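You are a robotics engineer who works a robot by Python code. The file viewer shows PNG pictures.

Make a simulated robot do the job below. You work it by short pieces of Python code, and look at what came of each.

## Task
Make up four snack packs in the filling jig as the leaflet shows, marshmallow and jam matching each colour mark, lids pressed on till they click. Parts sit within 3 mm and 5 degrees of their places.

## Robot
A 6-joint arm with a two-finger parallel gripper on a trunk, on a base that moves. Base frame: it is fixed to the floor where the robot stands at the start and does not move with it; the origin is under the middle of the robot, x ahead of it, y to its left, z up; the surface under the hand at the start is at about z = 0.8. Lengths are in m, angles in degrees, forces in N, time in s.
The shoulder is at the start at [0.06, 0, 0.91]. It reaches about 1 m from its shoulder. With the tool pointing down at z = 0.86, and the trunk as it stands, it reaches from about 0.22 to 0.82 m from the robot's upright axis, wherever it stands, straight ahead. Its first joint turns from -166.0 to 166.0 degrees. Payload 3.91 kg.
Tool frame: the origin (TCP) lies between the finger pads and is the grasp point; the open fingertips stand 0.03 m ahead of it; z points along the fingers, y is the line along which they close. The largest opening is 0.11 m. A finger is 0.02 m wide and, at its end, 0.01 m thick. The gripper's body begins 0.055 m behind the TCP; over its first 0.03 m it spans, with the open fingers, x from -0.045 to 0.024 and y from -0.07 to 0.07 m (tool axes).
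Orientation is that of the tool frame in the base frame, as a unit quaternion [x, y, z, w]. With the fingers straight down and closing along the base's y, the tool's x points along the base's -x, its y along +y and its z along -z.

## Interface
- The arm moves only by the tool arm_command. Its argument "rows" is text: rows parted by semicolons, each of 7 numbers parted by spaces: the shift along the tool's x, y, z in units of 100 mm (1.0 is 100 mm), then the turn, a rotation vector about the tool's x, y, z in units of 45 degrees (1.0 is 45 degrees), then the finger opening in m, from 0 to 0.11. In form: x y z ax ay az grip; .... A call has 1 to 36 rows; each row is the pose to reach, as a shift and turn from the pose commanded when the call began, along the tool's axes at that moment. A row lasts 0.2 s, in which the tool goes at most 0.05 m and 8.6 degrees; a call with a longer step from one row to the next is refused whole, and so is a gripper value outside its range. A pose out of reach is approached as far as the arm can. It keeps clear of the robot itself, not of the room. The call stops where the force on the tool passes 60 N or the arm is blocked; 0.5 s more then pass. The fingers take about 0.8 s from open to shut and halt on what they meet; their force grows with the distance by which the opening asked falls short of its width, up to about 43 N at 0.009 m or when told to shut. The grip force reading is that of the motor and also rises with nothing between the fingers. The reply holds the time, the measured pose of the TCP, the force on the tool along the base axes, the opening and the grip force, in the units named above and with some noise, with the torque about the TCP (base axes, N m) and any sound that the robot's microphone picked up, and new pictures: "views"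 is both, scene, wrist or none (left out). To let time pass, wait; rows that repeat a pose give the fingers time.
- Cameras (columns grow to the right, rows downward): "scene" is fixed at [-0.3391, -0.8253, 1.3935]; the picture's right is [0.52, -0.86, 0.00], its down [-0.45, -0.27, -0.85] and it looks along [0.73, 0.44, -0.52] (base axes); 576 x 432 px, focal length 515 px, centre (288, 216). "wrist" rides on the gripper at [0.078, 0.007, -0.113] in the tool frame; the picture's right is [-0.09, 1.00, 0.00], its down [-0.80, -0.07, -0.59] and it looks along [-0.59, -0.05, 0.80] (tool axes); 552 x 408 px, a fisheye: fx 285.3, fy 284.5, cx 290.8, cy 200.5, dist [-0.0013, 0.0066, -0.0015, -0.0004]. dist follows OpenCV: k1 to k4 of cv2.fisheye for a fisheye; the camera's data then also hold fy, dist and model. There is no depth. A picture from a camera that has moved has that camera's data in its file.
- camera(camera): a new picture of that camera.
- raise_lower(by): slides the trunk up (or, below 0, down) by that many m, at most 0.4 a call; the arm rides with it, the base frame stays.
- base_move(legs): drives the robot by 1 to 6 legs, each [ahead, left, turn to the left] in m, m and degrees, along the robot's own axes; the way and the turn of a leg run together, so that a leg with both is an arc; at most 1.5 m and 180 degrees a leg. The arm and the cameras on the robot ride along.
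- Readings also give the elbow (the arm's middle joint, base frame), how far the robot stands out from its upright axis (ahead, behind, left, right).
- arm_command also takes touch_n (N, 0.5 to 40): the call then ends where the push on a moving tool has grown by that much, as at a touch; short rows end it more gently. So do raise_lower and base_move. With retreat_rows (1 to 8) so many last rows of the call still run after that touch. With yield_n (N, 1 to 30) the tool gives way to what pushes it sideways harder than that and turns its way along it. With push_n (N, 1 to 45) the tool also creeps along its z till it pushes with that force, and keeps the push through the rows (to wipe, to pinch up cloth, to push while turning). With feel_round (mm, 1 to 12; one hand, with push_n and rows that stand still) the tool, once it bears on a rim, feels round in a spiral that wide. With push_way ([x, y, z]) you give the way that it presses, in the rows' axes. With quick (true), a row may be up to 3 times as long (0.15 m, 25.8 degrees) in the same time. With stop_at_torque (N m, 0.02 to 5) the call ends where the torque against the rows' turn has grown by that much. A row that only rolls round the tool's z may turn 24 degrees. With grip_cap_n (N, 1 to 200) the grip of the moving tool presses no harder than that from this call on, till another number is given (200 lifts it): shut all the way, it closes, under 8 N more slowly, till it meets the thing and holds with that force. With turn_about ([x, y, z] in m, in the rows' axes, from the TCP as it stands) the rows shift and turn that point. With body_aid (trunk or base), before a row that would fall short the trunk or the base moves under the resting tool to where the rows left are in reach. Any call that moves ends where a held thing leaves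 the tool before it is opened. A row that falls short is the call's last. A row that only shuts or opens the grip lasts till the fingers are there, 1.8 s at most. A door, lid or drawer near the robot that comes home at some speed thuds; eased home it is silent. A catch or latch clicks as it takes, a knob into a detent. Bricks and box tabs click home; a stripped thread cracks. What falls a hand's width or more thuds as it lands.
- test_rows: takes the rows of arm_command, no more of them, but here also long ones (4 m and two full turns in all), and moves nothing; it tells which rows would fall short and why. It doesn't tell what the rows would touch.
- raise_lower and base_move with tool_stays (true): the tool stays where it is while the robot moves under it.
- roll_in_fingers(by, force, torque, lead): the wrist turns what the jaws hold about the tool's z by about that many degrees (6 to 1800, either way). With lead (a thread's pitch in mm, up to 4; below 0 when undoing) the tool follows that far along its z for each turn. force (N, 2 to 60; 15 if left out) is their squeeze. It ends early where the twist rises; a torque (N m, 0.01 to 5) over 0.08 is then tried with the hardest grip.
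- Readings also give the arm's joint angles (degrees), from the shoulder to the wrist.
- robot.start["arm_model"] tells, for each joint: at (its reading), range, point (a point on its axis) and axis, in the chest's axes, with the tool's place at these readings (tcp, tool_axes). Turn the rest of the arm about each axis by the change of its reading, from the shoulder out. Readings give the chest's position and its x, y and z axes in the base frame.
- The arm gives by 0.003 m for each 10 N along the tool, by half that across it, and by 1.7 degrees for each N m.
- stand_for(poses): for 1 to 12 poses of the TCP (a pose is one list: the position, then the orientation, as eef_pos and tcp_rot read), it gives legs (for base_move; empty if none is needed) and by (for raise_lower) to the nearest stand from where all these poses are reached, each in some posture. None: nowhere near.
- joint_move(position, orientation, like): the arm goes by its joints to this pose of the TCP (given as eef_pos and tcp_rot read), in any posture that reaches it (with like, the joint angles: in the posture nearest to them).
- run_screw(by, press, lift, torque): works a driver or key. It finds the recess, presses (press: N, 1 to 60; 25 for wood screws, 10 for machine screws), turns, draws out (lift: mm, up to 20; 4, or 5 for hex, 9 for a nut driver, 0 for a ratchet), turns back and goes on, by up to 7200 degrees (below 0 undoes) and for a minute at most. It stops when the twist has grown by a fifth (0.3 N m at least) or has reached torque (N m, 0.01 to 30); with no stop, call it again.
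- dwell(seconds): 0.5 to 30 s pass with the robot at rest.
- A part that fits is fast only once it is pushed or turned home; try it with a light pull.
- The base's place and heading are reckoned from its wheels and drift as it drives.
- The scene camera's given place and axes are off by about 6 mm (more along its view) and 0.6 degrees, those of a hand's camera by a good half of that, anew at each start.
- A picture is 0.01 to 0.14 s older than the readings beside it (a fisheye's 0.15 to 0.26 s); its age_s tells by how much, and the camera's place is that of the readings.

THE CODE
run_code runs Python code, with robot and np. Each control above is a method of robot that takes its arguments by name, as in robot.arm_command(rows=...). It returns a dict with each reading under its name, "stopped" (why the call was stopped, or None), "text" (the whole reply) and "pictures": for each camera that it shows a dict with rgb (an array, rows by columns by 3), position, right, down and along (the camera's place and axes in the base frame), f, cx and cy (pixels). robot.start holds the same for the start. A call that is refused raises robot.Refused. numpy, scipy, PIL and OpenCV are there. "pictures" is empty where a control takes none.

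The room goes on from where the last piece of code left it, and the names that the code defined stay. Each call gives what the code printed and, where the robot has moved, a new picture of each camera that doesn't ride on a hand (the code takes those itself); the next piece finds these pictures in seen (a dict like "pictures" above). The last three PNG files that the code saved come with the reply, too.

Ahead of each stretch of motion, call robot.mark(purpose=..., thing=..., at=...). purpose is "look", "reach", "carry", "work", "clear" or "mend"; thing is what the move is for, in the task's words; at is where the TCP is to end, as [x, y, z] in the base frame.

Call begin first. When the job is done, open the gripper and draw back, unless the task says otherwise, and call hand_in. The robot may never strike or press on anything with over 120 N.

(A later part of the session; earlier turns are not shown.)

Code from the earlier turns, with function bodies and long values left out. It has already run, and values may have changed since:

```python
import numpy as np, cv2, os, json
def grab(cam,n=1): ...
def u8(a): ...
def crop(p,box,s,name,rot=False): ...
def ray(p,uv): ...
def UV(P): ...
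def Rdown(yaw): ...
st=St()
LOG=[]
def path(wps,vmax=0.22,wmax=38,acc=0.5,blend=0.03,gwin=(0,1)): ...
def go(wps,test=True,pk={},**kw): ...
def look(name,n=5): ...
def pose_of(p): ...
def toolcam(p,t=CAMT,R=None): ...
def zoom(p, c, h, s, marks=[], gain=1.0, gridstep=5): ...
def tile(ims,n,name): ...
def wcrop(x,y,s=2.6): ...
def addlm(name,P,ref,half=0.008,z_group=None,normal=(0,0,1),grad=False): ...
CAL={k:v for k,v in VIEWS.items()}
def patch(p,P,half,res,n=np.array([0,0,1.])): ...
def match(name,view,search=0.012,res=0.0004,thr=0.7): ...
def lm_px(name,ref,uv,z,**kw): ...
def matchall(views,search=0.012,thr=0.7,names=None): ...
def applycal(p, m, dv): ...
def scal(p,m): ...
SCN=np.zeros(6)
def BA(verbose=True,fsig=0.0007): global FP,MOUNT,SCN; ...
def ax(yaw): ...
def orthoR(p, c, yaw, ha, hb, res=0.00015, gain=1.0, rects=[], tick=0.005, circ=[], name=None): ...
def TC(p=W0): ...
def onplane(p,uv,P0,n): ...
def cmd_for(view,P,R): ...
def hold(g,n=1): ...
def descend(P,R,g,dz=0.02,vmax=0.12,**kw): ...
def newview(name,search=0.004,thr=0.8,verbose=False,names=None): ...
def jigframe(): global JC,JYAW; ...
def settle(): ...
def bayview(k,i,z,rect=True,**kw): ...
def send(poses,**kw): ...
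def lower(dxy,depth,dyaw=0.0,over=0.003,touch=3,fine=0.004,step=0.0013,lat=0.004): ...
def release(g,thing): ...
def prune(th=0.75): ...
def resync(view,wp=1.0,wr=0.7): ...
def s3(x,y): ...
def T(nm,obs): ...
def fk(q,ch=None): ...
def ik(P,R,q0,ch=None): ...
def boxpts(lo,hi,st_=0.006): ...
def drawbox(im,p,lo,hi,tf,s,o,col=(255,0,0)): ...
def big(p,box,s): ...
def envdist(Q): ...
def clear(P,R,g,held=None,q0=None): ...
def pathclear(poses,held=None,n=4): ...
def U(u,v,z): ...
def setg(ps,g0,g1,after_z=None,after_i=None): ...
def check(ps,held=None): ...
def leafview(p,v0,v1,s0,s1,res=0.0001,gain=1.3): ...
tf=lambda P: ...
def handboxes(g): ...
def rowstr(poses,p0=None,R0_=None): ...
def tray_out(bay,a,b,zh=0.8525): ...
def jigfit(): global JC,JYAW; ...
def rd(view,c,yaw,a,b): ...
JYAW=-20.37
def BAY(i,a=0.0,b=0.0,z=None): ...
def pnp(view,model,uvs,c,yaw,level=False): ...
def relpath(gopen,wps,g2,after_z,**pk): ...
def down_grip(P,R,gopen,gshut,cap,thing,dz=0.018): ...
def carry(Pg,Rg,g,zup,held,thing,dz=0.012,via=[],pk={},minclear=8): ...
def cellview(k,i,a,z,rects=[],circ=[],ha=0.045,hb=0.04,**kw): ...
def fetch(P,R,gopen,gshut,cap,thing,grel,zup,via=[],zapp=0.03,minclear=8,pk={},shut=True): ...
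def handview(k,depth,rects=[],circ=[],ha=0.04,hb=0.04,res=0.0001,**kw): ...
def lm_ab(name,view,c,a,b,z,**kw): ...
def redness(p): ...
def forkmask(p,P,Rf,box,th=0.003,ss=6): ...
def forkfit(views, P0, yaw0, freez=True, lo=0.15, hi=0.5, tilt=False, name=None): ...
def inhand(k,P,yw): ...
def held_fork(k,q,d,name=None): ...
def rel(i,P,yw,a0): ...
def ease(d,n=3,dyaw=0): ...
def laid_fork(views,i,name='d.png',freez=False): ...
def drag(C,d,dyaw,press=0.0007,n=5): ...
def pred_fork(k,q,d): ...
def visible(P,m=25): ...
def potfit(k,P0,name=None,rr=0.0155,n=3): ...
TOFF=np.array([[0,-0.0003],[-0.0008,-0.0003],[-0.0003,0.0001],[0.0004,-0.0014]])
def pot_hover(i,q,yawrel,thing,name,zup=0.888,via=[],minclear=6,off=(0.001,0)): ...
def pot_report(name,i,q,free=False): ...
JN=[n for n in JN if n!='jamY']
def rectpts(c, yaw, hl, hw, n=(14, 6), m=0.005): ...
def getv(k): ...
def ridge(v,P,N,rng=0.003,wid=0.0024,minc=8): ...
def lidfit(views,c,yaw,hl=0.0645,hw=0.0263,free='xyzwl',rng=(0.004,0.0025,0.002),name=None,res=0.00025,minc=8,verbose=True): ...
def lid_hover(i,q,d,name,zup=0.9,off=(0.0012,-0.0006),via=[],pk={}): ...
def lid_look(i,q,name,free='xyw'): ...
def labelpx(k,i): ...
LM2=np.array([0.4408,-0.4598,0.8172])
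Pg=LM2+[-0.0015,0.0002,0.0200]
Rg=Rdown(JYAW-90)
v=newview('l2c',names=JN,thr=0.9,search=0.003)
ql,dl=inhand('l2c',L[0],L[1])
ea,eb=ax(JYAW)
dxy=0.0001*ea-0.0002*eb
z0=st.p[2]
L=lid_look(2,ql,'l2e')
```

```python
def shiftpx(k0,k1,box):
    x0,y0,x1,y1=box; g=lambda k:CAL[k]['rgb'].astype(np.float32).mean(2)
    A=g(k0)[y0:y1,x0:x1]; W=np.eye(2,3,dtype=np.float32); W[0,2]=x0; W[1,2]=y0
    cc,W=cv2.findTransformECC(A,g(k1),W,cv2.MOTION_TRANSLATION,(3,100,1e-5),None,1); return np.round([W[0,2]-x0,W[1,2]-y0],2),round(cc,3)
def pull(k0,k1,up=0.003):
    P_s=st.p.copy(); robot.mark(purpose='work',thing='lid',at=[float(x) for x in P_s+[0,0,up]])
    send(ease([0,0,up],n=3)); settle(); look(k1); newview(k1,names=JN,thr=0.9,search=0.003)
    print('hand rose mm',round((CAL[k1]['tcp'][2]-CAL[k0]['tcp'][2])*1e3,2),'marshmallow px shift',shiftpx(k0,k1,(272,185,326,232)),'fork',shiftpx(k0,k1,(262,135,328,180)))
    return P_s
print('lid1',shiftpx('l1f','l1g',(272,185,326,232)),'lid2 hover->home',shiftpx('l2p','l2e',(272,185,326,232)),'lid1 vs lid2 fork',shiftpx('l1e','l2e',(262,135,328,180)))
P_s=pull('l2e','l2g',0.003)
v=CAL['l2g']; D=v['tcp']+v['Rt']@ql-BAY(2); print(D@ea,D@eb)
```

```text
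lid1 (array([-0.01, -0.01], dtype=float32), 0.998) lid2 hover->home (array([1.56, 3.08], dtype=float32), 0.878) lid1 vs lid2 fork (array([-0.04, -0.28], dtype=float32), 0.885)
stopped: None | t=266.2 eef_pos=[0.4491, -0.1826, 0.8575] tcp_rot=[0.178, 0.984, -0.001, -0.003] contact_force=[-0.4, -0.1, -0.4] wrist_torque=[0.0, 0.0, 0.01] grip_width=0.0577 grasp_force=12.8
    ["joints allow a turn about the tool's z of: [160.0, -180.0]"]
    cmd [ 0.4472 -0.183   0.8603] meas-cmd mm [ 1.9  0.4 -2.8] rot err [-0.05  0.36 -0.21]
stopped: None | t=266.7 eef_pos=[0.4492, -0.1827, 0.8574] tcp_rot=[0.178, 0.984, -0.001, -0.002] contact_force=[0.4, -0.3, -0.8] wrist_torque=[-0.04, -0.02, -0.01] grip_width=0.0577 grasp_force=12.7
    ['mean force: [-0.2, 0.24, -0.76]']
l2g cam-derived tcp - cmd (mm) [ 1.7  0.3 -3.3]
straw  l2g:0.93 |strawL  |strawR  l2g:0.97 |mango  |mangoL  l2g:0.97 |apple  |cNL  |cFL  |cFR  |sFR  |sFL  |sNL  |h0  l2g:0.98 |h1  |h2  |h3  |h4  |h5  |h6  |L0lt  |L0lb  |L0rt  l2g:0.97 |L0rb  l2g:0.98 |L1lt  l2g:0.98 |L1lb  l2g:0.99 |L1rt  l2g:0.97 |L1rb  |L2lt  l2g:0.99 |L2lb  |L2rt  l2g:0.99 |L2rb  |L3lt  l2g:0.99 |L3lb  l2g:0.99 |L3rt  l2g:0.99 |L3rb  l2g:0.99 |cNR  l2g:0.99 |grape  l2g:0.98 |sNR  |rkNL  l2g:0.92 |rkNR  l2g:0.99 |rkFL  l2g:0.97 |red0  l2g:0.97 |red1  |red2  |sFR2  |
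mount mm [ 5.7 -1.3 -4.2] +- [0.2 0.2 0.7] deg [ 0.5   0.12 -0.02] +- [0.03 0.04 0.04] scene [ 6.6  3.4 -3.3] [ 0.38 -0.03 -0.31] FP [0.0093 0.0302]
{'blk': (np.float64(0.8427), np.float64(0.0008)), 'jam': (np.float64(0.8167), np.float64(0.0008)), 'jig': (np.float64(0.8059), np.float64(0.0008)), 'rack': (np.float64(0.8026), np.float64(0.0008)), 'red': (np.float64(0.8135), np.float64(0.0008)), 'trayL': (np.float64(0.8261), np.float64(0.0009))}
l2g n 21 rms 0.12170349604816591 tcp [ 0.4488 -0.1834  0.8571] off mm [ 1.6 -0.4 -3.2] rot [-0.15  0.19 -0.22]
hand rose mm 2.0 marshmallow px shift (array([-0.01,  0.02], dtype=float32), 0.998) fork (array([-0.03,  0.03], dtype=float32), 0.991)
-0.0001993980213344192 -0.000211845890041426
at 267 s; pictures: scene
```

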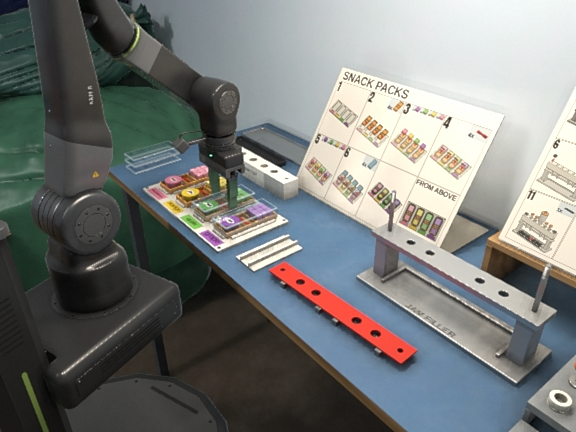

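```python
robot.mark(purpose='work',thing='lid',at=[float(x) for x in P_s])
r=lower(np.zeros(2),0.003,touch=2.5,fine=0.003,lat=0.001,over=0.002)
look('l2h'); v=newview('l2h',names=JN,thr=0.9,search=0.003); D=v['tcp']+v['Rt']@ql-BAY(2); print(D@ea,D@eb,D[2])
LL0=np.array([0.558,0.137,0.8366]); print(visible(LL0,10))
S=scal(grab('scene',8),SCN)
ims=[]
for k in ('t1h','t1g','t1p','f4p','m1h','j2c'):
    im=orthoR(CAL[k],LL0,JYAW+90,0.055,0.095,res=0.0003,tick=0.005,gain=1.3); cv2.putText(im,k,(30,350),0,0.6,(255,255,255),1); ims.append(im)
tile(ims,2,'d.png')
```

```text
stopped: stopped in row 4: the force on the tool changed by as much as was asked; the commanded pose now lies on the row's line, as far along as the tool got | t=268.1 eef_pos=[0.45, -0.1837, 0.8556] tcp_rot=[0.178, 0.984, -0.001, -0.003] contact_force=[-0.2, -0.8, 1.2] wrist_torque=[0.0, 0.03, -0.01] grip_width=0.0577 grasp_force=12.8
    ["joints allow a turn about the tool's z of: [160.0, -180.0]", "stopped in row 4: the force on the tool changed by as much as was asked; the commanded pose now lies on the row's line, as far along as the tool got"]
    cmd [ 0.4472 -0.183   0.8584] meas-cmd mm [ 2.8 -0.7 -2.8] rot err [-0.05  0.36 -0.21]
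l2h cam-derived tcp - cmd (mm) [ 2.6 -0.3 -3. ]
straw  l2h:0.93 |strawL  |strawR  l2h:0.97 |mango  |mangoL  l2h:0.97 |apple  |cNL  |cFL  |cFR  |sFR  |sFL  |sNL  |h0  l2h:0.98 |h1  |h2  |h3  |h4  |h5  |h6  |L0lt  |L0lb  |L0rt  l2h:0.97 |L0rb  l2h:0.98 |L1lt  l2h:0.98 |L1lb  l2h:0.98 |L1rt  l2h:0.97 |L1rb  |L2lt  l2h:0.99 |L2lb  |L2rt  l2h:1.00 |L2rb  |L3lt  l2h:0.99 |L3lb  l2h:0.99 |L3rt  l2h:0.99 |L3rb  l2h:0.99 |cNR  l2h:0.99 |grape  l2h:0.98 |sNR  |rkNL  l2h:0.92 |rkNR  l2h:0.99 |rkFL  l2h:0.96 |red0  |red1  |red2  |sFR2  |
mount mm [ 5.7 -1.3 -4.2] +- [0.2 0.2 0.7] deg [ 0.5   0.12 -0.02] +- [0.03 0.04 0.04] scene [ 6.6  3.4 -3.3] [ 0.38 -0.03 -0.31] FP [0.0093 0.0302]
{'blk': (np.float64(0.8427), np.float64(0.0008)), 'jam': (np.float64(0.8167), np.float64(0.0008)), 'jig': (np.float64(0.8059), np.float64(0.0008)), 'rack': (np.float64(0.8026), np.float64(0.0008)), 'red': (np.float64(0.8136), np.float64(0.0008)), 'trayL': (np.float64(0.8261), np.float64(0.0009))}
l2h n 20 rms 0.11921692819069743 tcp [ 0.4486 -0.1836  0.8551] off mm [ 1.4 -0.6 -3.4] rot [-0.13  0.25 -0.21]
-0.0003061430568985707 -0.00042970364241969066 0.03032628406222715
[(np.float64(0.154), 'j2c', array([499.,  24.])), (np.float64(0.171), 't2g', array([430., 224.])), (np.float64(0.182), 't1g', array([421., 207.])), (np.float64(0.182), 't1c', array([422., 208.])), (np.float64(0.219), 't1h', array([366., 162.])), (np.float64(0.241), 'f4e', array([ 67., 208.])), (np.float64(0.245), 'f4p', array([ 70., 207.])), (np.float64(0.464), 'w0', array([522., 152.]))]
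at 268 s; pictures: scene, d.png
```

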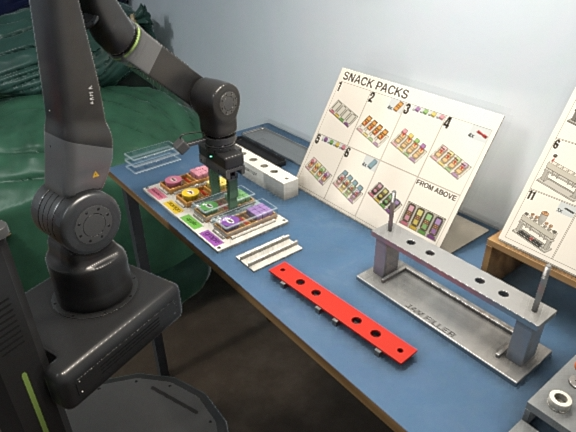

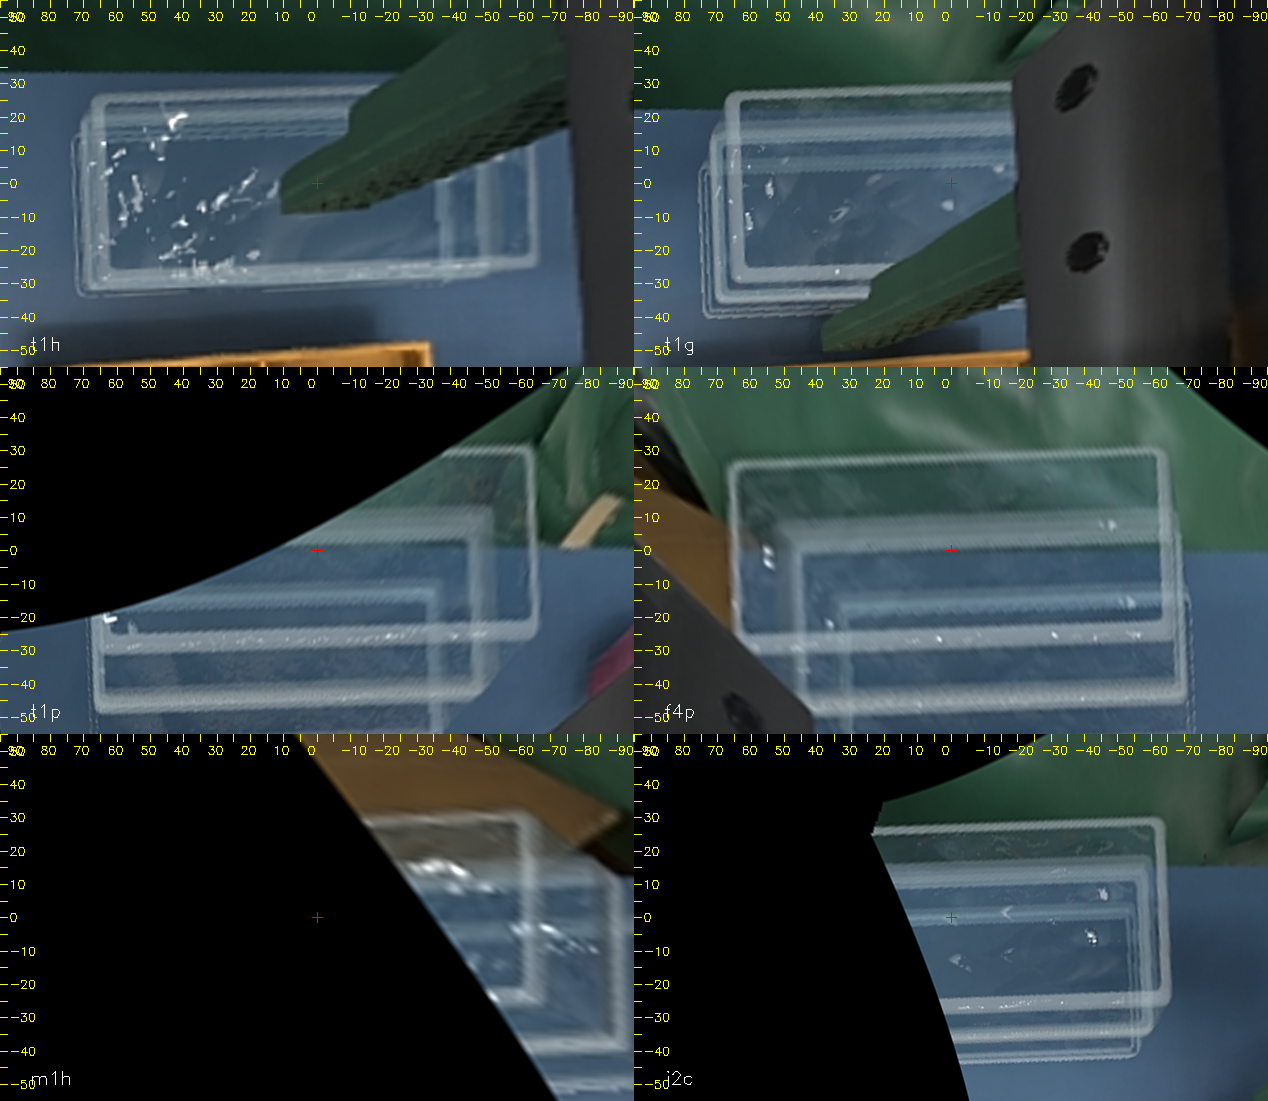

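```python
C3=lidfit(['t1h','t1g','t1p','f4p','j2c','f4e'],LL0,JYAW+2.3,0.06423,0.02626,free='xyzw',name='d.png')
C3b=lidfit(['f4p','j2c','f4e','m1h'],LL0,JYAW+2.3,0.06423,0.02626,free='xyzw')
for l in LOG[-14:]: print(np.round((np.array(l[2])-l[0])*1e3,1),l[4] is not None)
```

```text
lid [0.5583 0.1383 0.8369] UV [0.4762 0.3226 0.8369] yaw rel 1.66 half 64.23 26.26 n [[5, 14, 4, 6], [9, 4, 0, 6], [2, 13, 6, 1], [14, 14, 6, 6], [9, 6, 6, 0], [14, 14, 6, 6]] mad 0.25
lid [0.558  0.1385 0.8367] UV [0.4758 0.3227 0.8367] yaw rel 1.83 half 64.23 26.26 n [[14, 14, 6, 6], [9, 7, 6, 0], [14, 14, 6, 6], [5, 1, 6, 0]] mad 0.16
[2.1 0.1 1.1] True
[ 2.  -0.8  0.3] False
[ 1.1 -0.3  0.9] False
[ 2.4 -0.8  1.8] False
[ 2.6 -0.5  1.6] False
[ 2.1 -0.3  1.6] True
[ 2.  -0.2  1.6] True
[ 1.7 -0.3  0.3] False
[1.6 1.2 0.3] True
[ 1.4 -1.1 -1.3] False
[ 2.3 -0.4 -1.5] False
[ 3.3  0.7 -1.5] True
[ 1.9  0.4 -2.8] False
[ 2.8 -0.7 -2.8] True
at 268 s; pictures: d.png
```

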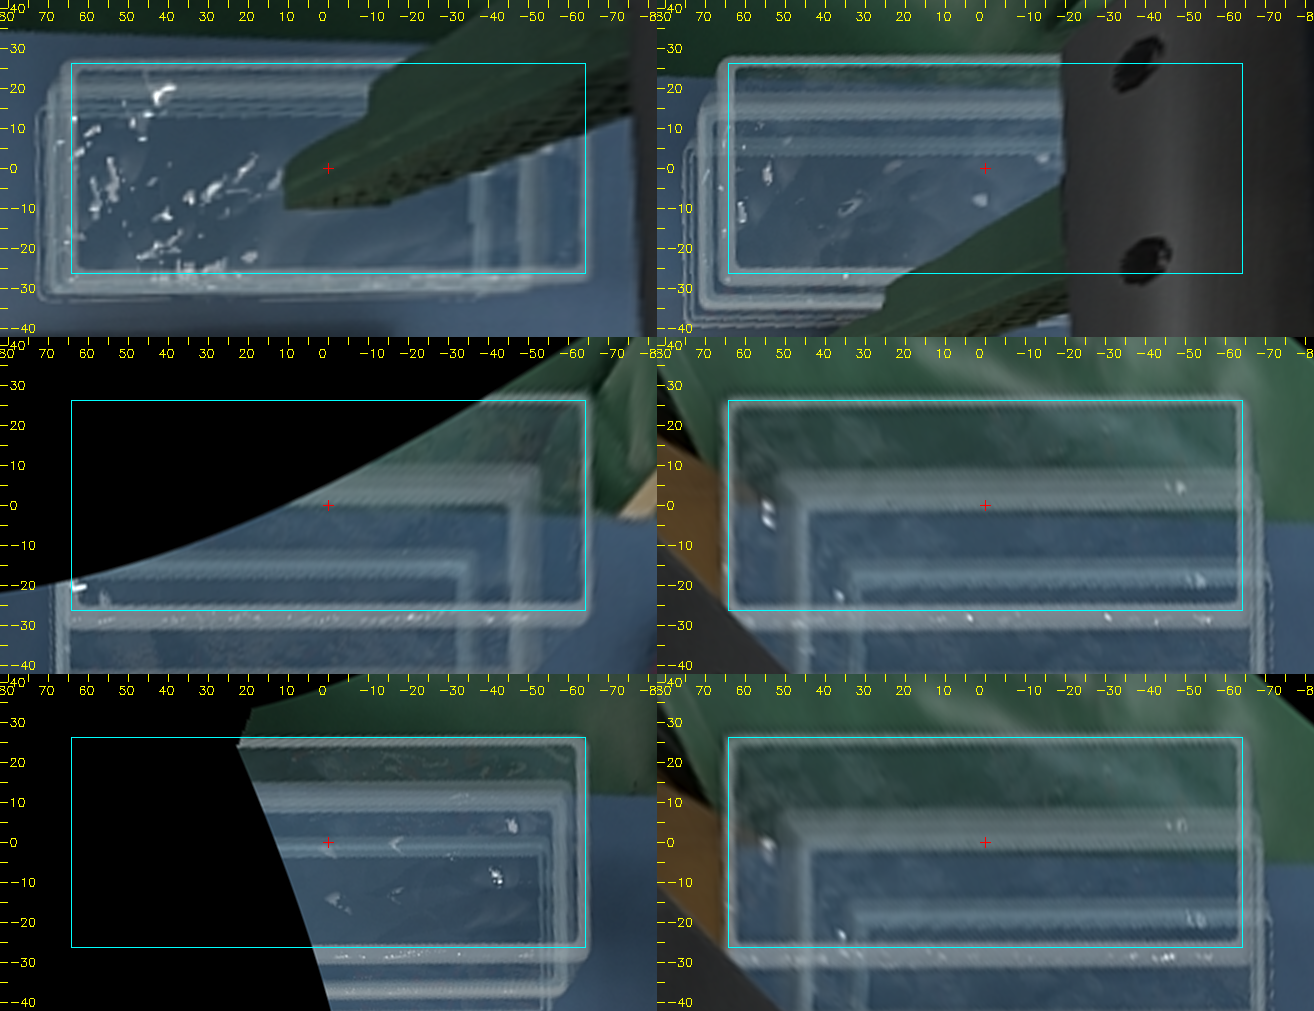

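```python
tile([u8(CAL[k]['rgb']*1.3)[::-1,::-1].copy() for k in ('t1h','t1g','j2c','m1h')],2,'d.png')
sift=cv2.SIFT_create(contrastThreshold=0.01)
def feats(k):
    im=u8(CAL[k]['rgb']*1.5); g=cv2.resize(cv2.cvtColor(im,cv2.COLOR_RGB2GRAY),None,fx=2,fy=2,interpolation=cv2.INTER_CUBIC)
    f=im.astype(float); m=((f[...,1]>f[...,0]*1.15)&(f[...,1]>f[...,2]*1.08)).astype(np.uint8); m=cv2.resize(cv2.erode(m,np.ones((7,7),np.uint8)),None,fx=2,fy=2,interpolation=cv2.INTER_NEAREST)
    kp,d=sift.detectAndCompute(g,m); return np.array([p.pt for p in kp])/2-0.25,d
out=[]
for a,b in (('t1h','t1g'),('t1h','j2c'),('t1g','j2c'),('t1h','t2g'),('t1h','m1h'),('j2c','m1h'),('t1h','t1p')):
    (pa,da_),(pb,db_)=feats(a),feats(b)
    for m,n in cv2.BFMatcher().knnMatch(da_,db_,k=2):
        if m.distance<0.7*n.distance:
            A_,B_=CAL[a],CAL[b]; d1,d2=ray(A_,pa[m.queryIdx]),ray(B_,pb[m.trainIdx]); d1=d1/np.linalg.norm(d1); d2=d2/np.linalg.norm(d2)
            t=np.linalg.lstsq(np.c_[d1,-d2],B_['position']-A_['position'],rcond=None)[0]; X1,X2=A_['position']+t[0]*d1,B_['position']+t[1]*d2
            if t.min()>0.2 and np.linalg.norm(X1-X2)<0.006*t[0]: out.append(UV((X1+X2)/2))
out=np.array(out); print(np.round(out[np.argsort(out[:,1])],2))
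```

```text
[[ 2.1  -0.64 -0.91]
 [ 4.87 -0.42 -1.51]
 [ 4.68 -0.1  -0.95]
 [ 0.4  -0.03  0.81]
 [ 0.4  -0.03  0.81]
 [ 0.4  -0.03  0.81]
 [ 0.4  -0.03  0.81]
 [ 0.39 -0.02  0.81]
 [ 0.4  -0.01  0.8 ]
 [ 0.4  -0.    0.8 ]
 [ 0.4  -0.    0.81]
 [ 0.4  -0.    0.81]
 [ 0.4  -0.    0.81]
 [ 0.4  -0.    0.81]
 [ 0.4   0.    0.81]
 [ 0.4   0.    0.81]
 [ 0.4   0.    0.81]
 [ 6.18  0.08 -1.55]
 [ 4.95  0.5  -1.09]
 [ 0.65  0.51  0.69]
 [ 4.9   0.52 -1.03]
 [ 0.66  0.52  0.7 ]
 [ 0.67  0.52  0.69]
 [ 0.67  0.52  0.69]
 [ 0.64  0.54  0.68]
 [ 0.64  0.54  0.68]
 [ 0.66  0.57  0.69]
 [ 0.66  0.57  0.69]
 [ 0.68  0.58  0.72]
 [ 0.32  0.63  0.27]
 [ 0.65  0.64  0.76]
 [ 0.7   0.64  0.75]
 [ 0.7   0.65  0.75]
 [ 0.31  0.65  0.24]
 [ 0.29  0.65  0.26]
 [ 0.29  0.66  0.24]
 [ 5.03  0.73 -1.1 ]
 [ 5.47  0.76 -1.29]]
at 268 s; pictures: d.png
```

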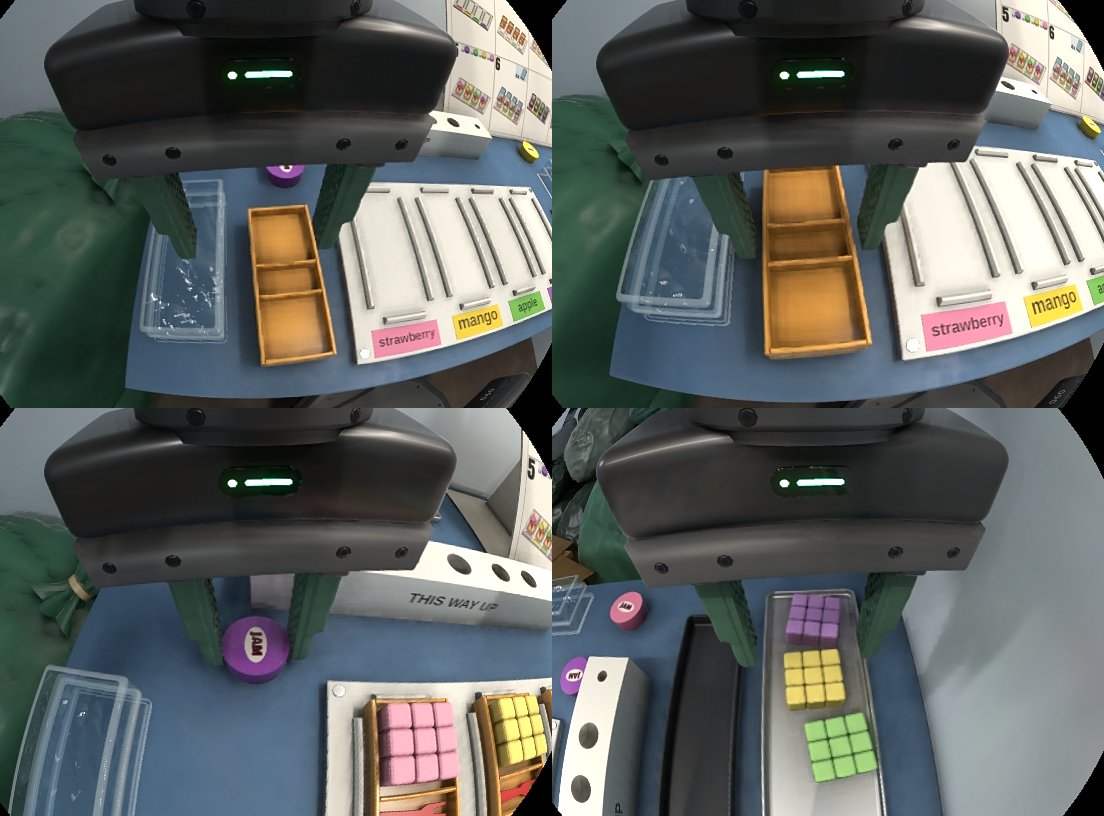

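```python
resync('l2h'); st.p=st.p-[0,0,0.0012]; st.off=st.off+[0,0,0.0012]
LL1=np.array([0.5582,0.1383,0.8367])
Pg=LL1+[-0.0003,0,0.0203]; Rg=Rdown(JYAW+1.8)
r=fetch(Pg,Rg,0.072,0.03,16,'lid',0.069,0.897,zapp=0.037,minclear=8)
look('l3c'); v=newview('l3c',names=JN,thr=0.9,search=0.003)
crop(v,(0,0,552,408),2,'w.png',True)
L=lidfit(['l3c'],LL1,JYAW+1.8,0.06423,0.02626,free='xyw',name='d.png'); ql,dl=inhand('l3c',L[0],L[1])
```

```text
16 rows
clearance mm: [(117, ('bump', 'block'), 0), (132, ('f+', 'block'), 0), (133, ('f+u', 'block'), 0), (133, ('f-', 'block'), 0), (133, ('f-u', 'block'), 0), (134, ('body', 'block'), 0)]
stopped: None | t=274.1 eef_pos=[0.5577, 0.1396, 0.8579] tcp_rot=[0.161, 0.987, 0.0, 0.001] contact_force=[-0.3, -0.1, -0.5] wrist_torque=[-0.01, -0.02, 0.02] grip_width=0.0577 grasp_force=12.8
    ['mean force: [0.05, -0.02, 0.16]', "joints allow a turn about the tool's z of: [110.0, -220.0]"]
    cmd [0.5579 0.1383 0.857 ] meas-cmd mm [-0.2  1.3  0.9] rot err [-0.02 -0.11  0.12]
l3c cam-derived tcp - cmd (mm) [-0.1  2.3  0.6]
straw  l3c:0.95 |strawL  l3c:0.98 |strawR  l3c:0.99 |mango  |mangoL  l3c:0.99 |apple  |cNL  l3c:0.99 |cFL  |cFR  |sFR  |sFL  |sNL  |h0  |h1  |h2  |h3  |h4  |h5  |h6  |L0lt  l3c:0.97 |L0lb  l3c:0.98 |L0rt  l3c:0.99 |L0rb  l3c:0.99 |L1lt  l3c:0.98 |L1lb  l3c:0.99 |L1rt  |L1rb  |L2lt  |L2lb  |L2rt  |L2rb  |L3lt  |L3lb  |L3rt  |L3rb  |cNR  |grape  |sNR  |rkNL  |rkNR  |rkFL  |red0  |red1  |red2  |sFR2  |
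mount mm [ 5.7 -1.3 -4.2] +- [0.2 0.1 0.7] deg [ 0.5   0.12 -0.02] +- [0.03 0.04 0.04] scene [ 6.5  3.3 -3.2] [ 0.38 -0.03 -0.31] FP [0.0093 0.0302]
{'blk': (np.float64(0.8426), np.float64(0.0008)), 'jam': (np.float64(0.8166), np.float64(0.0008)), 'jig': (np.float64(0.8058), np.float64(0.0008)), 'rack': (np.float64(0.8026), np.float64(0.0008)), 'red': (np.float64(0.8135), np.float64(0.0008)), 'trayL': (np.float64(0.826), np.float64(0.0009))}
l3c n 11 rms 0.12133236685040134 tcp [0.5576 0.1397 0.8585] off mm [-0.3  1.4  1.5] rot [-0.09 -0.12  0.05]
lid [0.5549 0.1401 0.8367] UV [0.4724 0.3231 0.8367] yaw rel 1.9 half 64.23 26.26 n [[13, 11, 0, 6]] mad 0.21
in hand mm [ 2.8 -0.4 21.8] yaw 0.0
at 274 s; pictures: scene, w.png, d.png
```

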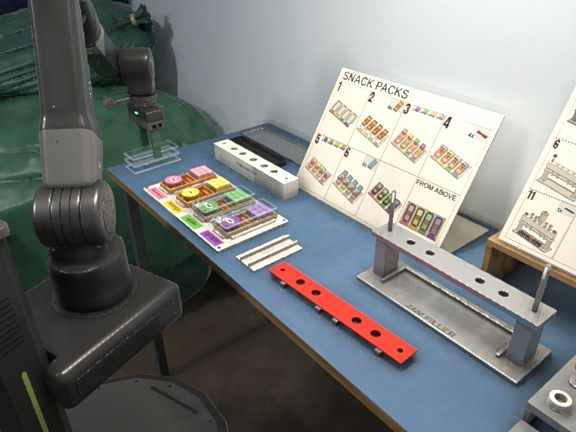

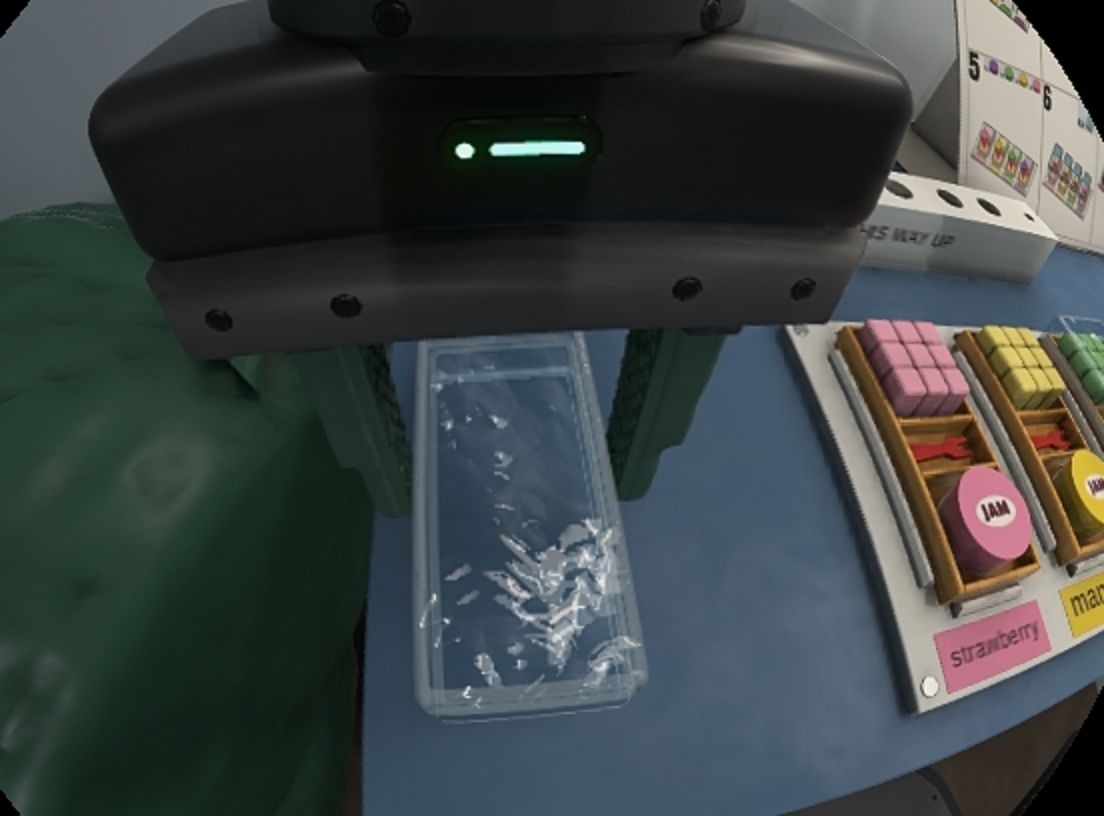

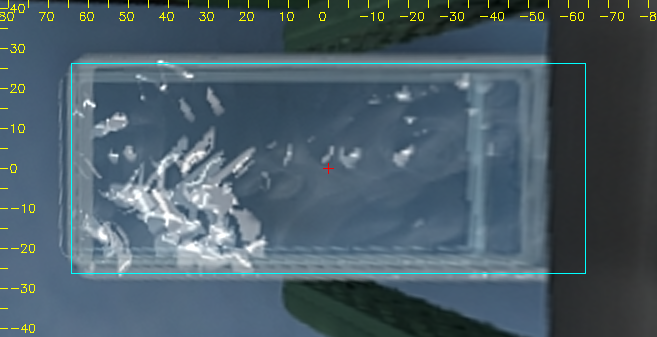

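```python
ims=[]
for k,z in (('l1c',0.8366),('l2c',0.8168),('l3c',0.8367)):
    v=CAL[k]; dep=0.03-(v['tcp'][2]-z); hy=np.degrees(np.arctan2(-v['Rt'][1,0],-v['Rt'][0,0])); c=v['tcp']+v['Rt']@np.array([0.06,0,v['tcp'][2]-z])
    ims.append(orthoR(v,c,hy,0.014,0.036,res=0.0001,gain=1.5,rects=[(-0.0042,0.02,-0.02626,0.02626)]))
tile(ims,1,'d.png')
print(inhand('l3c',LL1+0.0005*ax(JYAW)[1],JYAW+1.9))
```

```text
in hand mm [-1.  -0.6 21.8] yaw 0.0
(array([-0.001 , -0.0006,  0.0218]), np.float64(0.04813616758366379))
at 274 s; pictures: d.png
```

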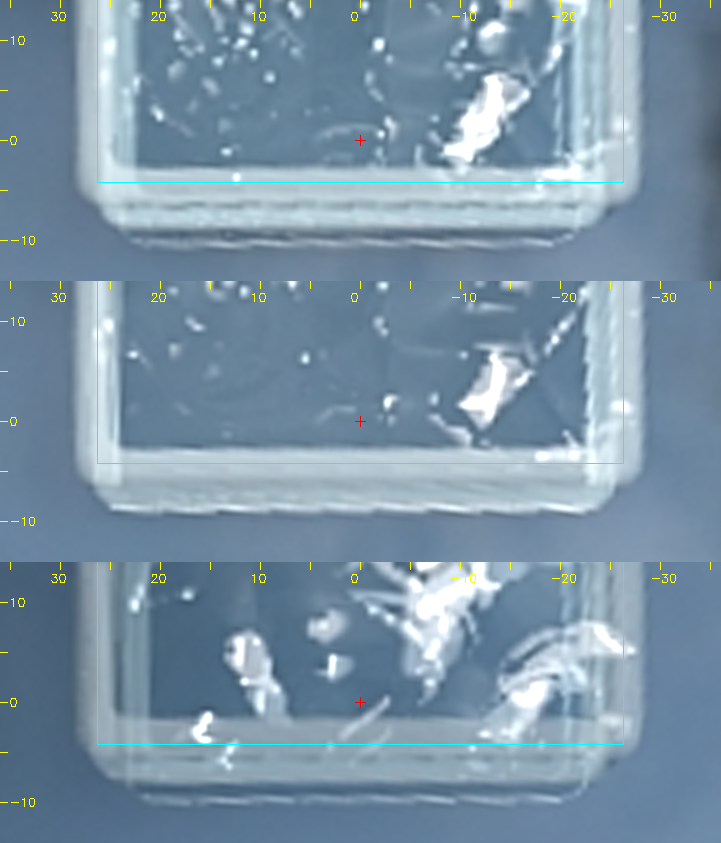

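```python
ql=np.array([-0.0014,-0.0004,0.0215]); dl=0.0
L=lid_hover(1,ql,dl,'l3p',off=(0.0,0.0004))
```

```text
12 rows
clearance mm: [(75, ('held', 'block'), 10), (123, ('bump', 'block'), 11), (134, ('f+', 'block'), 9), (134, ('f+u', 'block'), 11), (134, ('f-', 'block'), 9), (135, ('f-u', 'block'), 10)]
stopped: None | t=276.9 eef_pos=[0.4762, -0.105, 0.865] tcp_rot=[0.176, 0.984, 0.0, -0.002] contact_force=[0.3, -0.3, -0.6] wrist_torque=[0.01, -0.02, 0.02] grip_width=0.0575 grasp_force=12.5
    ["joints allow a turn about the tool's z of: [140.0, -190.0]"]
    cmd [ 0.4758 -0.1067  0.8629] meas-cmd mm [0.4 1.7 2.1] rot err [0.04 0.23 0.16]
stopped: None | t=277.4 eef_pos=[0.4765, -0.1049, 0.8649] tcp_rot=[0.176, 0.984, 0.0, -0.002] contact_force=[0.5, 0.2, -0.9] wrist_torque=[0.0, -0.01, 0.0] grip_width=0.0575 grasp_force=12.7
    ['mean force: [0.03, 0.01, 0.15]']
l3p cam-derived tcp - cmd (mm) [ 0.3 -0.3  1.2]
straw  |strawL  |strawR  l3p:0.92 |mango  |mangoL  l3p:0.97 |apple  l3p:0.93 |cNL  l3p:0.94 |cFL  l3p:0.93 |cFR  |sFR  |sFL  |sNL  |h0  |h1  |h2  |h3  |h4  |h5  |h6  |L0lt  l3p:0.97 |L0lb  l3p:0.98 |L0rt  l3p:0.97 |L0rb  |L1lt  l3p:0.96 |L1lb  |L1rt  l3p:0.99 |L1rb  l3p:0.98 |L2lt  l3p:0.99 |L2lb  l3p:0.98 |L2rt  l3p:1.00 |L2rb  l3p:0.99 |L3lt  l3p:0.98 |L3lb  l3p:0.99 |L3rt  l3p:0.99 |L3rb  l3p:0.99 |cNR  l3p:1.00 |grape  l3p:0.98 |sNR  |rkNL  l3p:0.90 |rkNR  |rkFL  l3p:0.94 |red0  |red1  |red2  |sFR2  |
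mount mm [ 5.7 -1.3 -4.2] +- [0.2 0.1 0.7] deg [ 0.5   0.12 -0.02] +- [0.03 0.04 0.04] scene [ 6.5  3.4 -3.3] [ 0.38 -0.03 -0.31] FP [0.0093 0.0302]
{'blk': (np.float64(0.8426), np.float64(0.0008)), 'jam': (np.float64(0.8167), np.float64(0.0008)), 'jig': (np.float64(0.8058), np.float64(0.0008)), 'rack': (np.float64(0.8026), np.float64(0.0008)), 'red': (np.float64(0.8135), np.float64(0.0008)), 'trayL': (np.float64(0.826), np.float64(0.0009))}
l3p n 23 rms 0.2903284832597752 tcp [ 0.4751 -0.1059  0.8644] off mm [-0.6  0.9  1.5] rot [-0.04  0.17  0.1 ]
lid [ 0.4754 -0.1066  0.8429] UV [0.483  0.0641 0.8429] yaw rel 0.33 half 64.23 26.26 n [[13, 4, 0, 6]] mad 0.06
in hand mm [-0.6 -0.5 21.5] yaw 0.2
lid rel bay a -2.4 b -0.3 band z 37.1 yaw 0.33 | predicted a -1.6 b -0.1
at 277 s; pictures: scene, d.png
```

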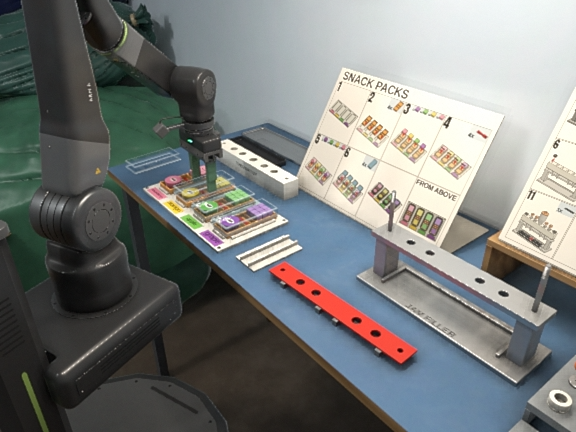

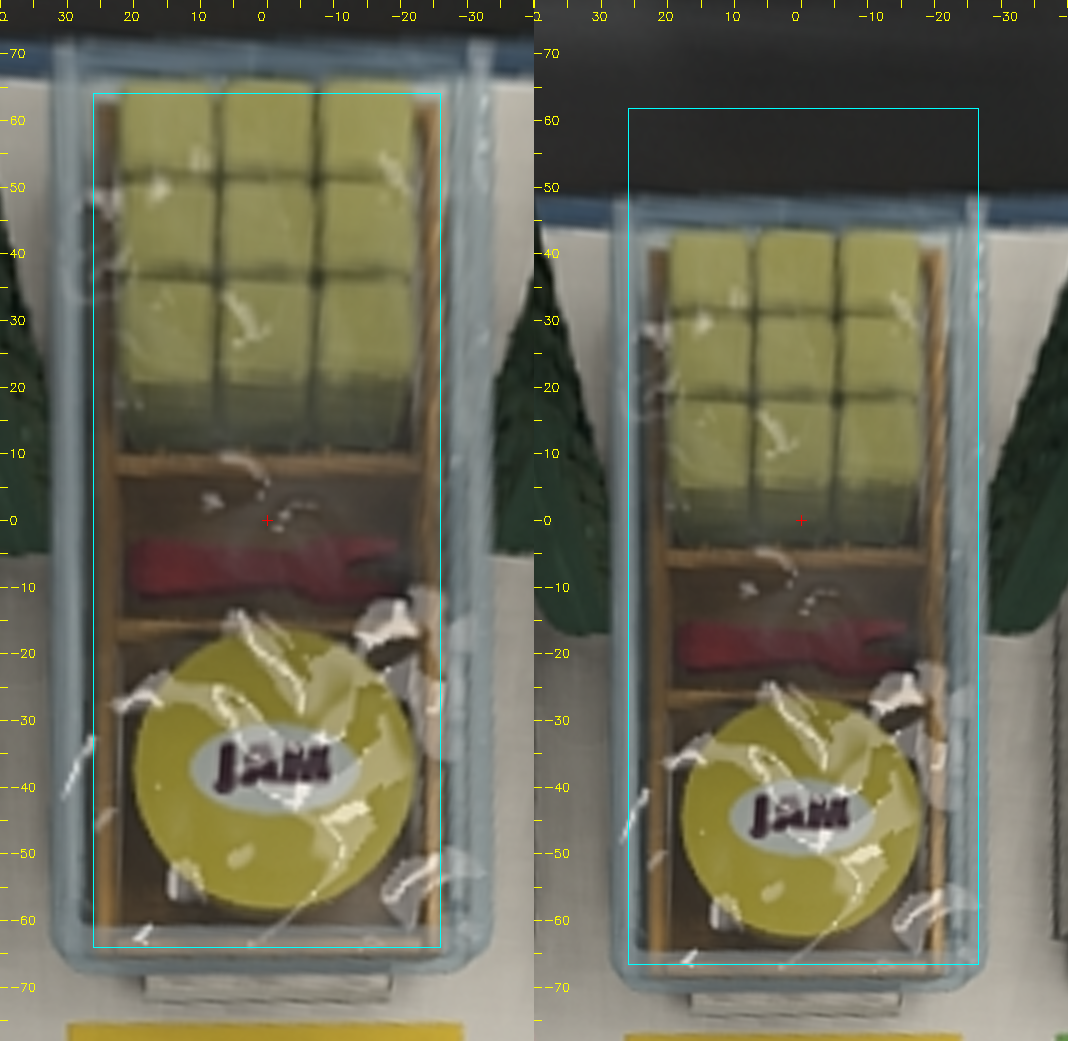

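```python
ea,eb=ax(JYAW); dxy=0.0008*ea-0.0002*eb
robot.mark(purpose='work',thing='lid',at=[float(x) for x in st.p+dxy-[0,0,0.0076]])
z0=st.p[2]; r=lower(dxy,0.0085,dyaw=-0.1,touch=8,fine=0.006,lat=0.0025,over=0.005)
print('sank',(z0-st.p[2])*1e3)
L=lid_look(1,ql,'l3e')
```

```text
stopped: stopped in row 10: the force on the tool changed by as much as was asked; the commanded pose now lies on the row's line, as far along as the tool got | t=279.9 eef_pos=[0.4778, -0.1072, 0.8559] tcp_rot=[0.176, 0.984, 0.002, 0.0] contact_force=[1.2, 0.5, 1.3] wrist_torque=[-0.03, 0.01, 0.03] grip_width=0.0575 grasp_force=13.0
    ["joints allow a turn about the tool's z of: [140.0, -190.0]", 'heard: snap', "stopped in row 10: the force on the tool changed by as much as was asked; the commanded pose now lies on the row's line, as far along as the tool got"]
    cmd [ 0.4765 -0.1072  0.8538] meas-cmd mm [ 1.3 -0.   2.1] rot err [ 0.23 -0.04  0.26]
sank 9.099999999999998
l3e cam-derived tcp - cmd (mm) [ 0.3 -0.5  1.6]
straw  |strawL  |strawR  |mango  |mangoL  l3e:0.91 |apple  l3e:0.93 |cNL  l3e:0.95 |cFL  |cFR  |sFR  |sFL  |sNL  |h0  |h1  |h2  |h3  |h4  |h5  |h6  |L0lt  l3e:0.97 |L0lb  l3e:0.98 |L0rt  l3e:0.97 |L0rb  |L1lt  l3e:0.97 |L1lb  |L1rt  l3e:0.99 |L1rb  |L2lt  l3e:0.99 |L2lb  l3e:0.98 |L2rt  l3e:1.00 |L2rb  l3e:0.99 |L3lt  l3e:0.99 |L3lb  l3e:0.99 |L3rt  l3e:0.99 |L3rb  l3e:0.99 |cNR  l3e:0.99 |grape  l3e:0.99 |sNR  |rkNL  l3e:0.90 |rkNR  |rkFL  l3e:0.96 |red0  |red1  |red2  |sFR2  |
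mount mm [ 5.7 -1.3 -4.2] +- [0.2 0.1 0.7] deg [ 0.5   0.12 -0.02] +- [0.03 0.04 0.04] scene [ 6.5  3.4 -3.3] [ 0.38 -0.03 -0.32] FP [0.0093 0.0302]
{'blk': (np.float64(0.8426), np.float64(0.0008)), 'jam': (np.float64(0.8167), np.float64(0.0008)), 'jig': (np.float64(0.8058), np.float64(0.0008)), 'rack': (np.float64(0.8026), np.float64(0.0008)), 'red': (np.float64(0.8135), np.float64(0.0008)), 'trayL': (np.float64(0.826), np.float64(0.0009))}
l3e n 20 rms 0.3386362491625554 tcp [ 0.4765 -0.1069  0.8554] off mm [-0.   0.3  1.6] rot [0.19 0.02 0.2 ]
lid [ 0.4773 -0.1072  0.8339] UV [0.485  0.0642 0.8339] yaw rel -0.53 half 64.23 26.26 n [[13, 9, 0, 6]] mad 0.28
in hand mm [-1.  -0.1 21.5] yaw -0.6
lid rel bay a -0.4 b -0.2 band z 28.0 yaw -0.53 | predicted a -0.0 b -0.5
at 280 s; pictures: scene, d.png
```

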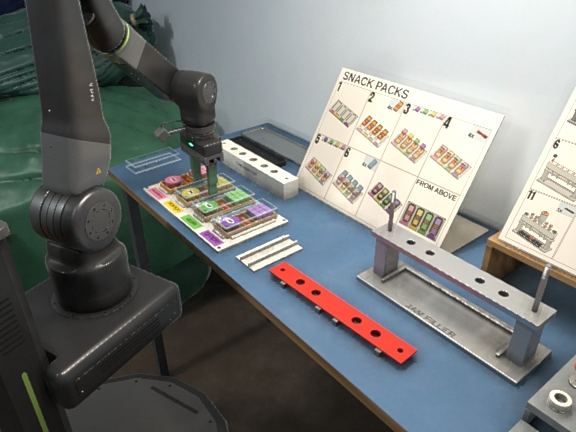

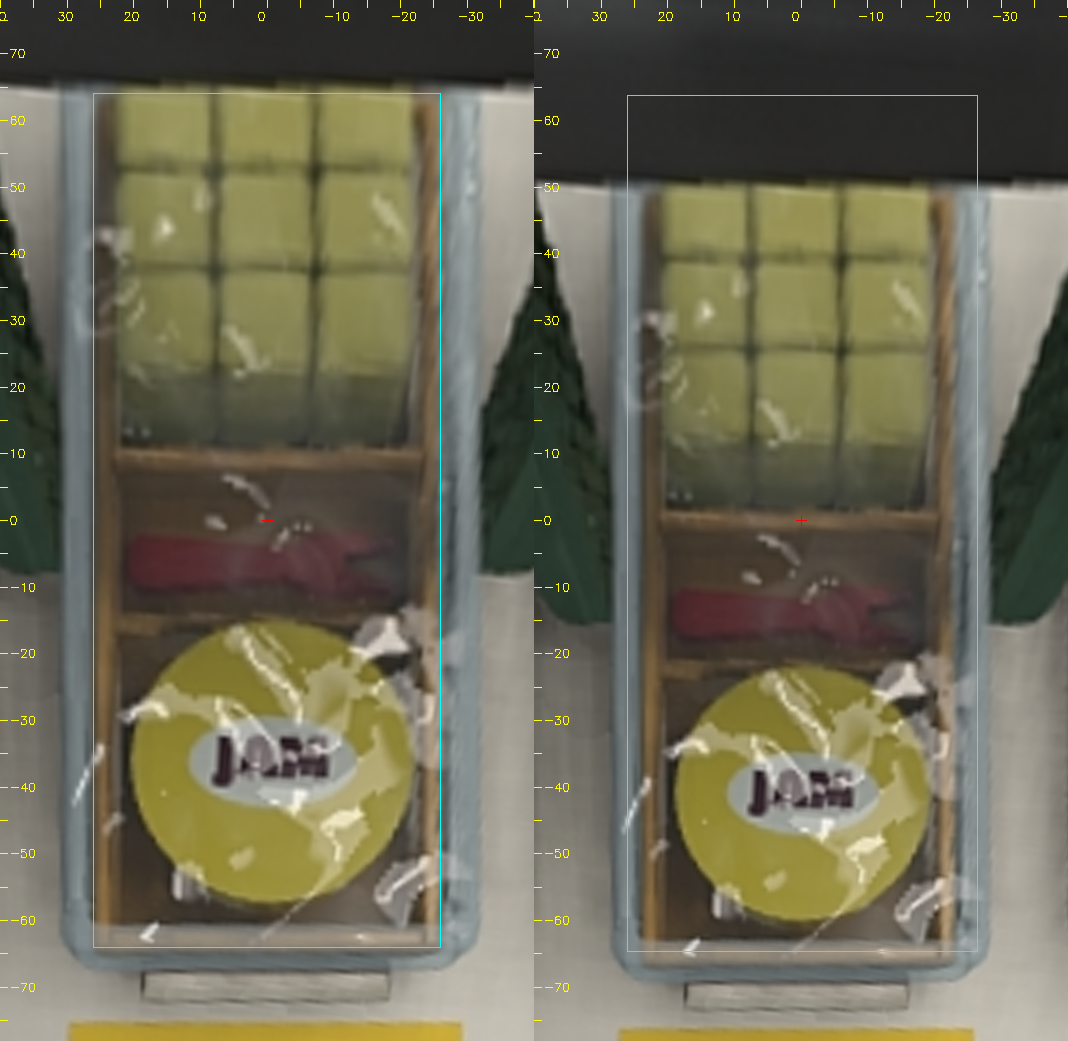

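```python
P_s=pull('l3e','l3g',0.0032)
sh_,cc_=shiftpx('l3e','l3g',(272,185,326,232)); rose=CAL['l3g']['tcp'][2]-CAL['l3e']['tcp'][2]
v=CAL['l3g']; D=v['tcp']+v['Rt']@ql-BAY(1); print(D@ea,D@eb)
if rose>0.001 and abs(sh_[1])<0.3:
    robot.mark(purpose='work',thing='lid',at=[float(x) for x in P_s])
    r=lower(np.zeros(2),0.003,touch=2.5,fine=0.003,lat=0.001,over=0.002)
    look('l3h'); v=newview('l3h',names=JN,thr=0.9,search=0.003); D=v['tcp']+v['Rt']@ql-BAY(1); print(D@ea,D@eb,D[2])
S=scal(grab('scene',8),SCN)
C4=lidfit([S],LL1-[0,0,0.0198],JYAW+1.8,0.06423,0.02626,free='xyw',name='d.png')
C4b=lidfit(['t1h','t1g','f4p','j2c','f4e'],LL1-[0,0,0.038],JYAW+1.8,0.0666,0.028,free='xyzw')
C4c=lidfit(['l3p','l3e','l3g',S],LL1-[0,0,0.0198],JYAW+1.8,0.06423,0.02626,free='xyw',name='a.png')
```

```text
stopped: None | t=280.7 eef_pos=[0.4773, -0.1061, 0.8573] tcp_rot=[0.176, 0.984, 0.002, 0.0] contact_force=[-0.3, 1.4, -0.4] wrist_torque=[-0.05, 0.0, -0.02] grip_width=0.0575 grasp_force=13.1
    ["joints allow a turn about the tool's z of: [140.0, -190.0]"]
    cmd [ 0.4765 -0.1072  0.857 ] meas-cmd mm [0.8 1.1 0.3] rot err [ 0.23 -0.04  0.26]
stopped: None | t=281.2 eef_pos=[0.4778, -0.1061, 0.8574] tcp_rot=[0.176, 0.984, 0.002, 0.0] contact_force=[-0.1, 0.2, -0.4] wrist_torque=[0.02, 0.0, 0.0] grip_width=0.0575 grasp_force=13.6
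    ['mean force: [0.23, -0.15, -0.4]']
l3g cam-derived tcp - cmd (mm) [-1.5 -0.8  1.8]
straw  |strawL  |strawR  |mango  |mangoL  l3g:0.96 |apple  l3g:0.93 |cNL  l3g:0.95 |cFL  |cFR  |sFR  |sFL  |sNL  |h0  |h1  |h2  |h3  |h4  |h5  |h6  |L0lt  l3g:0.98 |L0lb  l3g:0.97 |L0rt  l3g:0.96 |L0rb  |L1lt  l3g:0.97 |L1lb  |L1rt  l3g:0.99 |L1rb  l3g:0.98 |L2lt  l3g:0.99 |L2lb  l3g:0.98 |L2rt  l3g:1.00 |L2rb  l3g:0.99 |L3lt  l3g:0.99 |L3lb  l3g:0.99 |L3rt  l3g:0.99 |L3rb  l3g:0.99 |cNR  l3g:1.00 |grape  l3g:0.98 |sNR  |rkNL  l3g:0.90 |rkNR  |rkFL  l3g:0.95 |red0  |red1  |red2  |sFR2  |
mount mm [ 5.7 -1.3 -4.2] +- [0.2 0.1 0.7] deg [ 0.5   0.12 -0.02] +- [0.03 0.04 0.04] scene [ 6.5  3.4 -3.3] [ 0.38 -0.03 -0.32] FP [0.0093 0.0302]
{'blk': (np.float64(0.8427), np.float64(0.0008)), 'jam': (np.float64(0.8167), np.float64(0.0008)), 'jig': (np.float64(0.8059), np.float64(0.0008)), 'rack': (np.float64(0.8026), np.float64(0.0008)), 'red': (np.float64(0.8135), np.float64(0.0008)), 'trayL': (np.float64(0.8261), np.float64(0.0009))}
l3g n 21 rms 0.16714798062447447 tcp [ 0.4755 -0.1065  0.8583] off mm [-0.9  0.7  1.3] rot [ 0.24 -0.08  0.21]
hand rose mm 2.93 marshmallow px shift (array([-0.04,  0.01], dtype=float32), 0.999) fork (array([-0.01, -0.01], dtype=float32), 0.997)
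-0.0009721004388853417 -0.0004493537363660717
stopped: stopped in row 4: the force on the tool changed by as much as was asked; the commanded pose now lies on the row's line, as far along as the tool got | t=283.1 eef_pos=[0.477, -0.1065, 0.8569] tcp_rot=[0.176, 0.984, 0.002, -0.001] contact_force=[-0.5, 0.2, 1.0] wrist_torque=[-0.04, 0.08, -0.02] grip_width=0.0575 grasp_force=12.7
    ["joints allow a turn about the tool's z of: [140.0, -190.0]", "stopped in row 4: the force on the tool changed by as much as was asked; the commanded pose now lies on the row's line, as far along as the tool got"]
    cmd [ 0.4765 -0.1072  0.8566] meas-cmd mm [0.5 0.7 0.3] rot err [0.25 0.07 0.26]
l3h cam-derived tcp - cmd (mm) [-0.1 -0.1 -0.9]
straw  |strawL  |strawR  |mango  |mangoL  l3h:0.94 |apple  l3h:0.93 |cNL  l3h:0.95 |cFL  |cFR  |sFR  |sFL  |sNL  |h0  |h1  |h2  |h3  |h4  |h5  |h6  |L0lt  l3h:0.97 |L0lb  l3h:0.98 |L0rt  l3h:0.98 |L0rb  |L1lt  l3h:0.97 |L1lb  |L1rt  l3h:0.99 |L1rb  l3h:0.98 |L2lt  l3h:0.99 |L2lb  l3h:0.97 |L2rt  l3h:0.99 |L2rb  l3h:0.99 |L3lt  l3h:0.99 |L3lb  l3h:0.99 |L3rt  l3h:0.99 |L3rb  l3h:0.99 |cNR  l3h:1.00 |grape  l3h:0.99 |sNR  |rkNL  |rkNR  |rkFL  l3h:0.96 |red0  |red1  |red2  |sFR2  |
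mount mm [ 5.7 -1.3 -4.2] +- [0.2 0.1 0.7] deg [ 0.5   0.12 -0.02] +- [0.03 0.04 0.04] scene [ 6.5  3.4 -3.3] [ 0.38 -0.03 -0.32] FP [0.0093 0.0302]
{'blk': (np.float64(0.8427), np.float64(0.0008)), 'jam': (np.float64(0.8167), np.float64(0.0008)), 'jig': (np.float64(0.8059), np.float64(0.0008)), 'rack': (np.float64(0.8026), np.float64(0.0008)), 'red': (np.float64(0.8135), np.float64(0.0008)), 'trayL': (np.float64(0.8261), np.float64(0.0009))}
l3h n 20 rms 0.23789378975722994 tcp [ 0.4758 -0.1068  0.8555] off mm [-0.6  0.3 -1.1] rot [0.16 0.02 0.18]
-0.000602628953859092 -0.0007277431525807294 0.028115858362286916
lid [0.5586 0.1382 0.8169] UV [0.4765 0.3225 0.8169] yaw rel 1.65 half 64.23 26.26 n [[0, 0, 0, 1]] mad 0.0
lid [0.5565 0.1363 0.8033] UV [0.4752 0.3201 0.8033] yaw rel 1.33 half 66.6 28.0 n [[5, 0, 0, 6], [0, 7, 0, 6], [2, 14, 0, 1], [9, 7, 1, 0], [3, 14, 0, 1]] mad 0.22
lid [0.5582 0.1382 0.8169] UV [0.4761 0.3224 0.8169] yaw rel 2.91 half 64.23 26.26 n [[0, 1, 2, 0], [0, 0, 1, 0], [0, 1, 1, 0], [0, 0, 0, 3]] mad 0.04
at 283 s; pictures: scene, d.png, a.png
```

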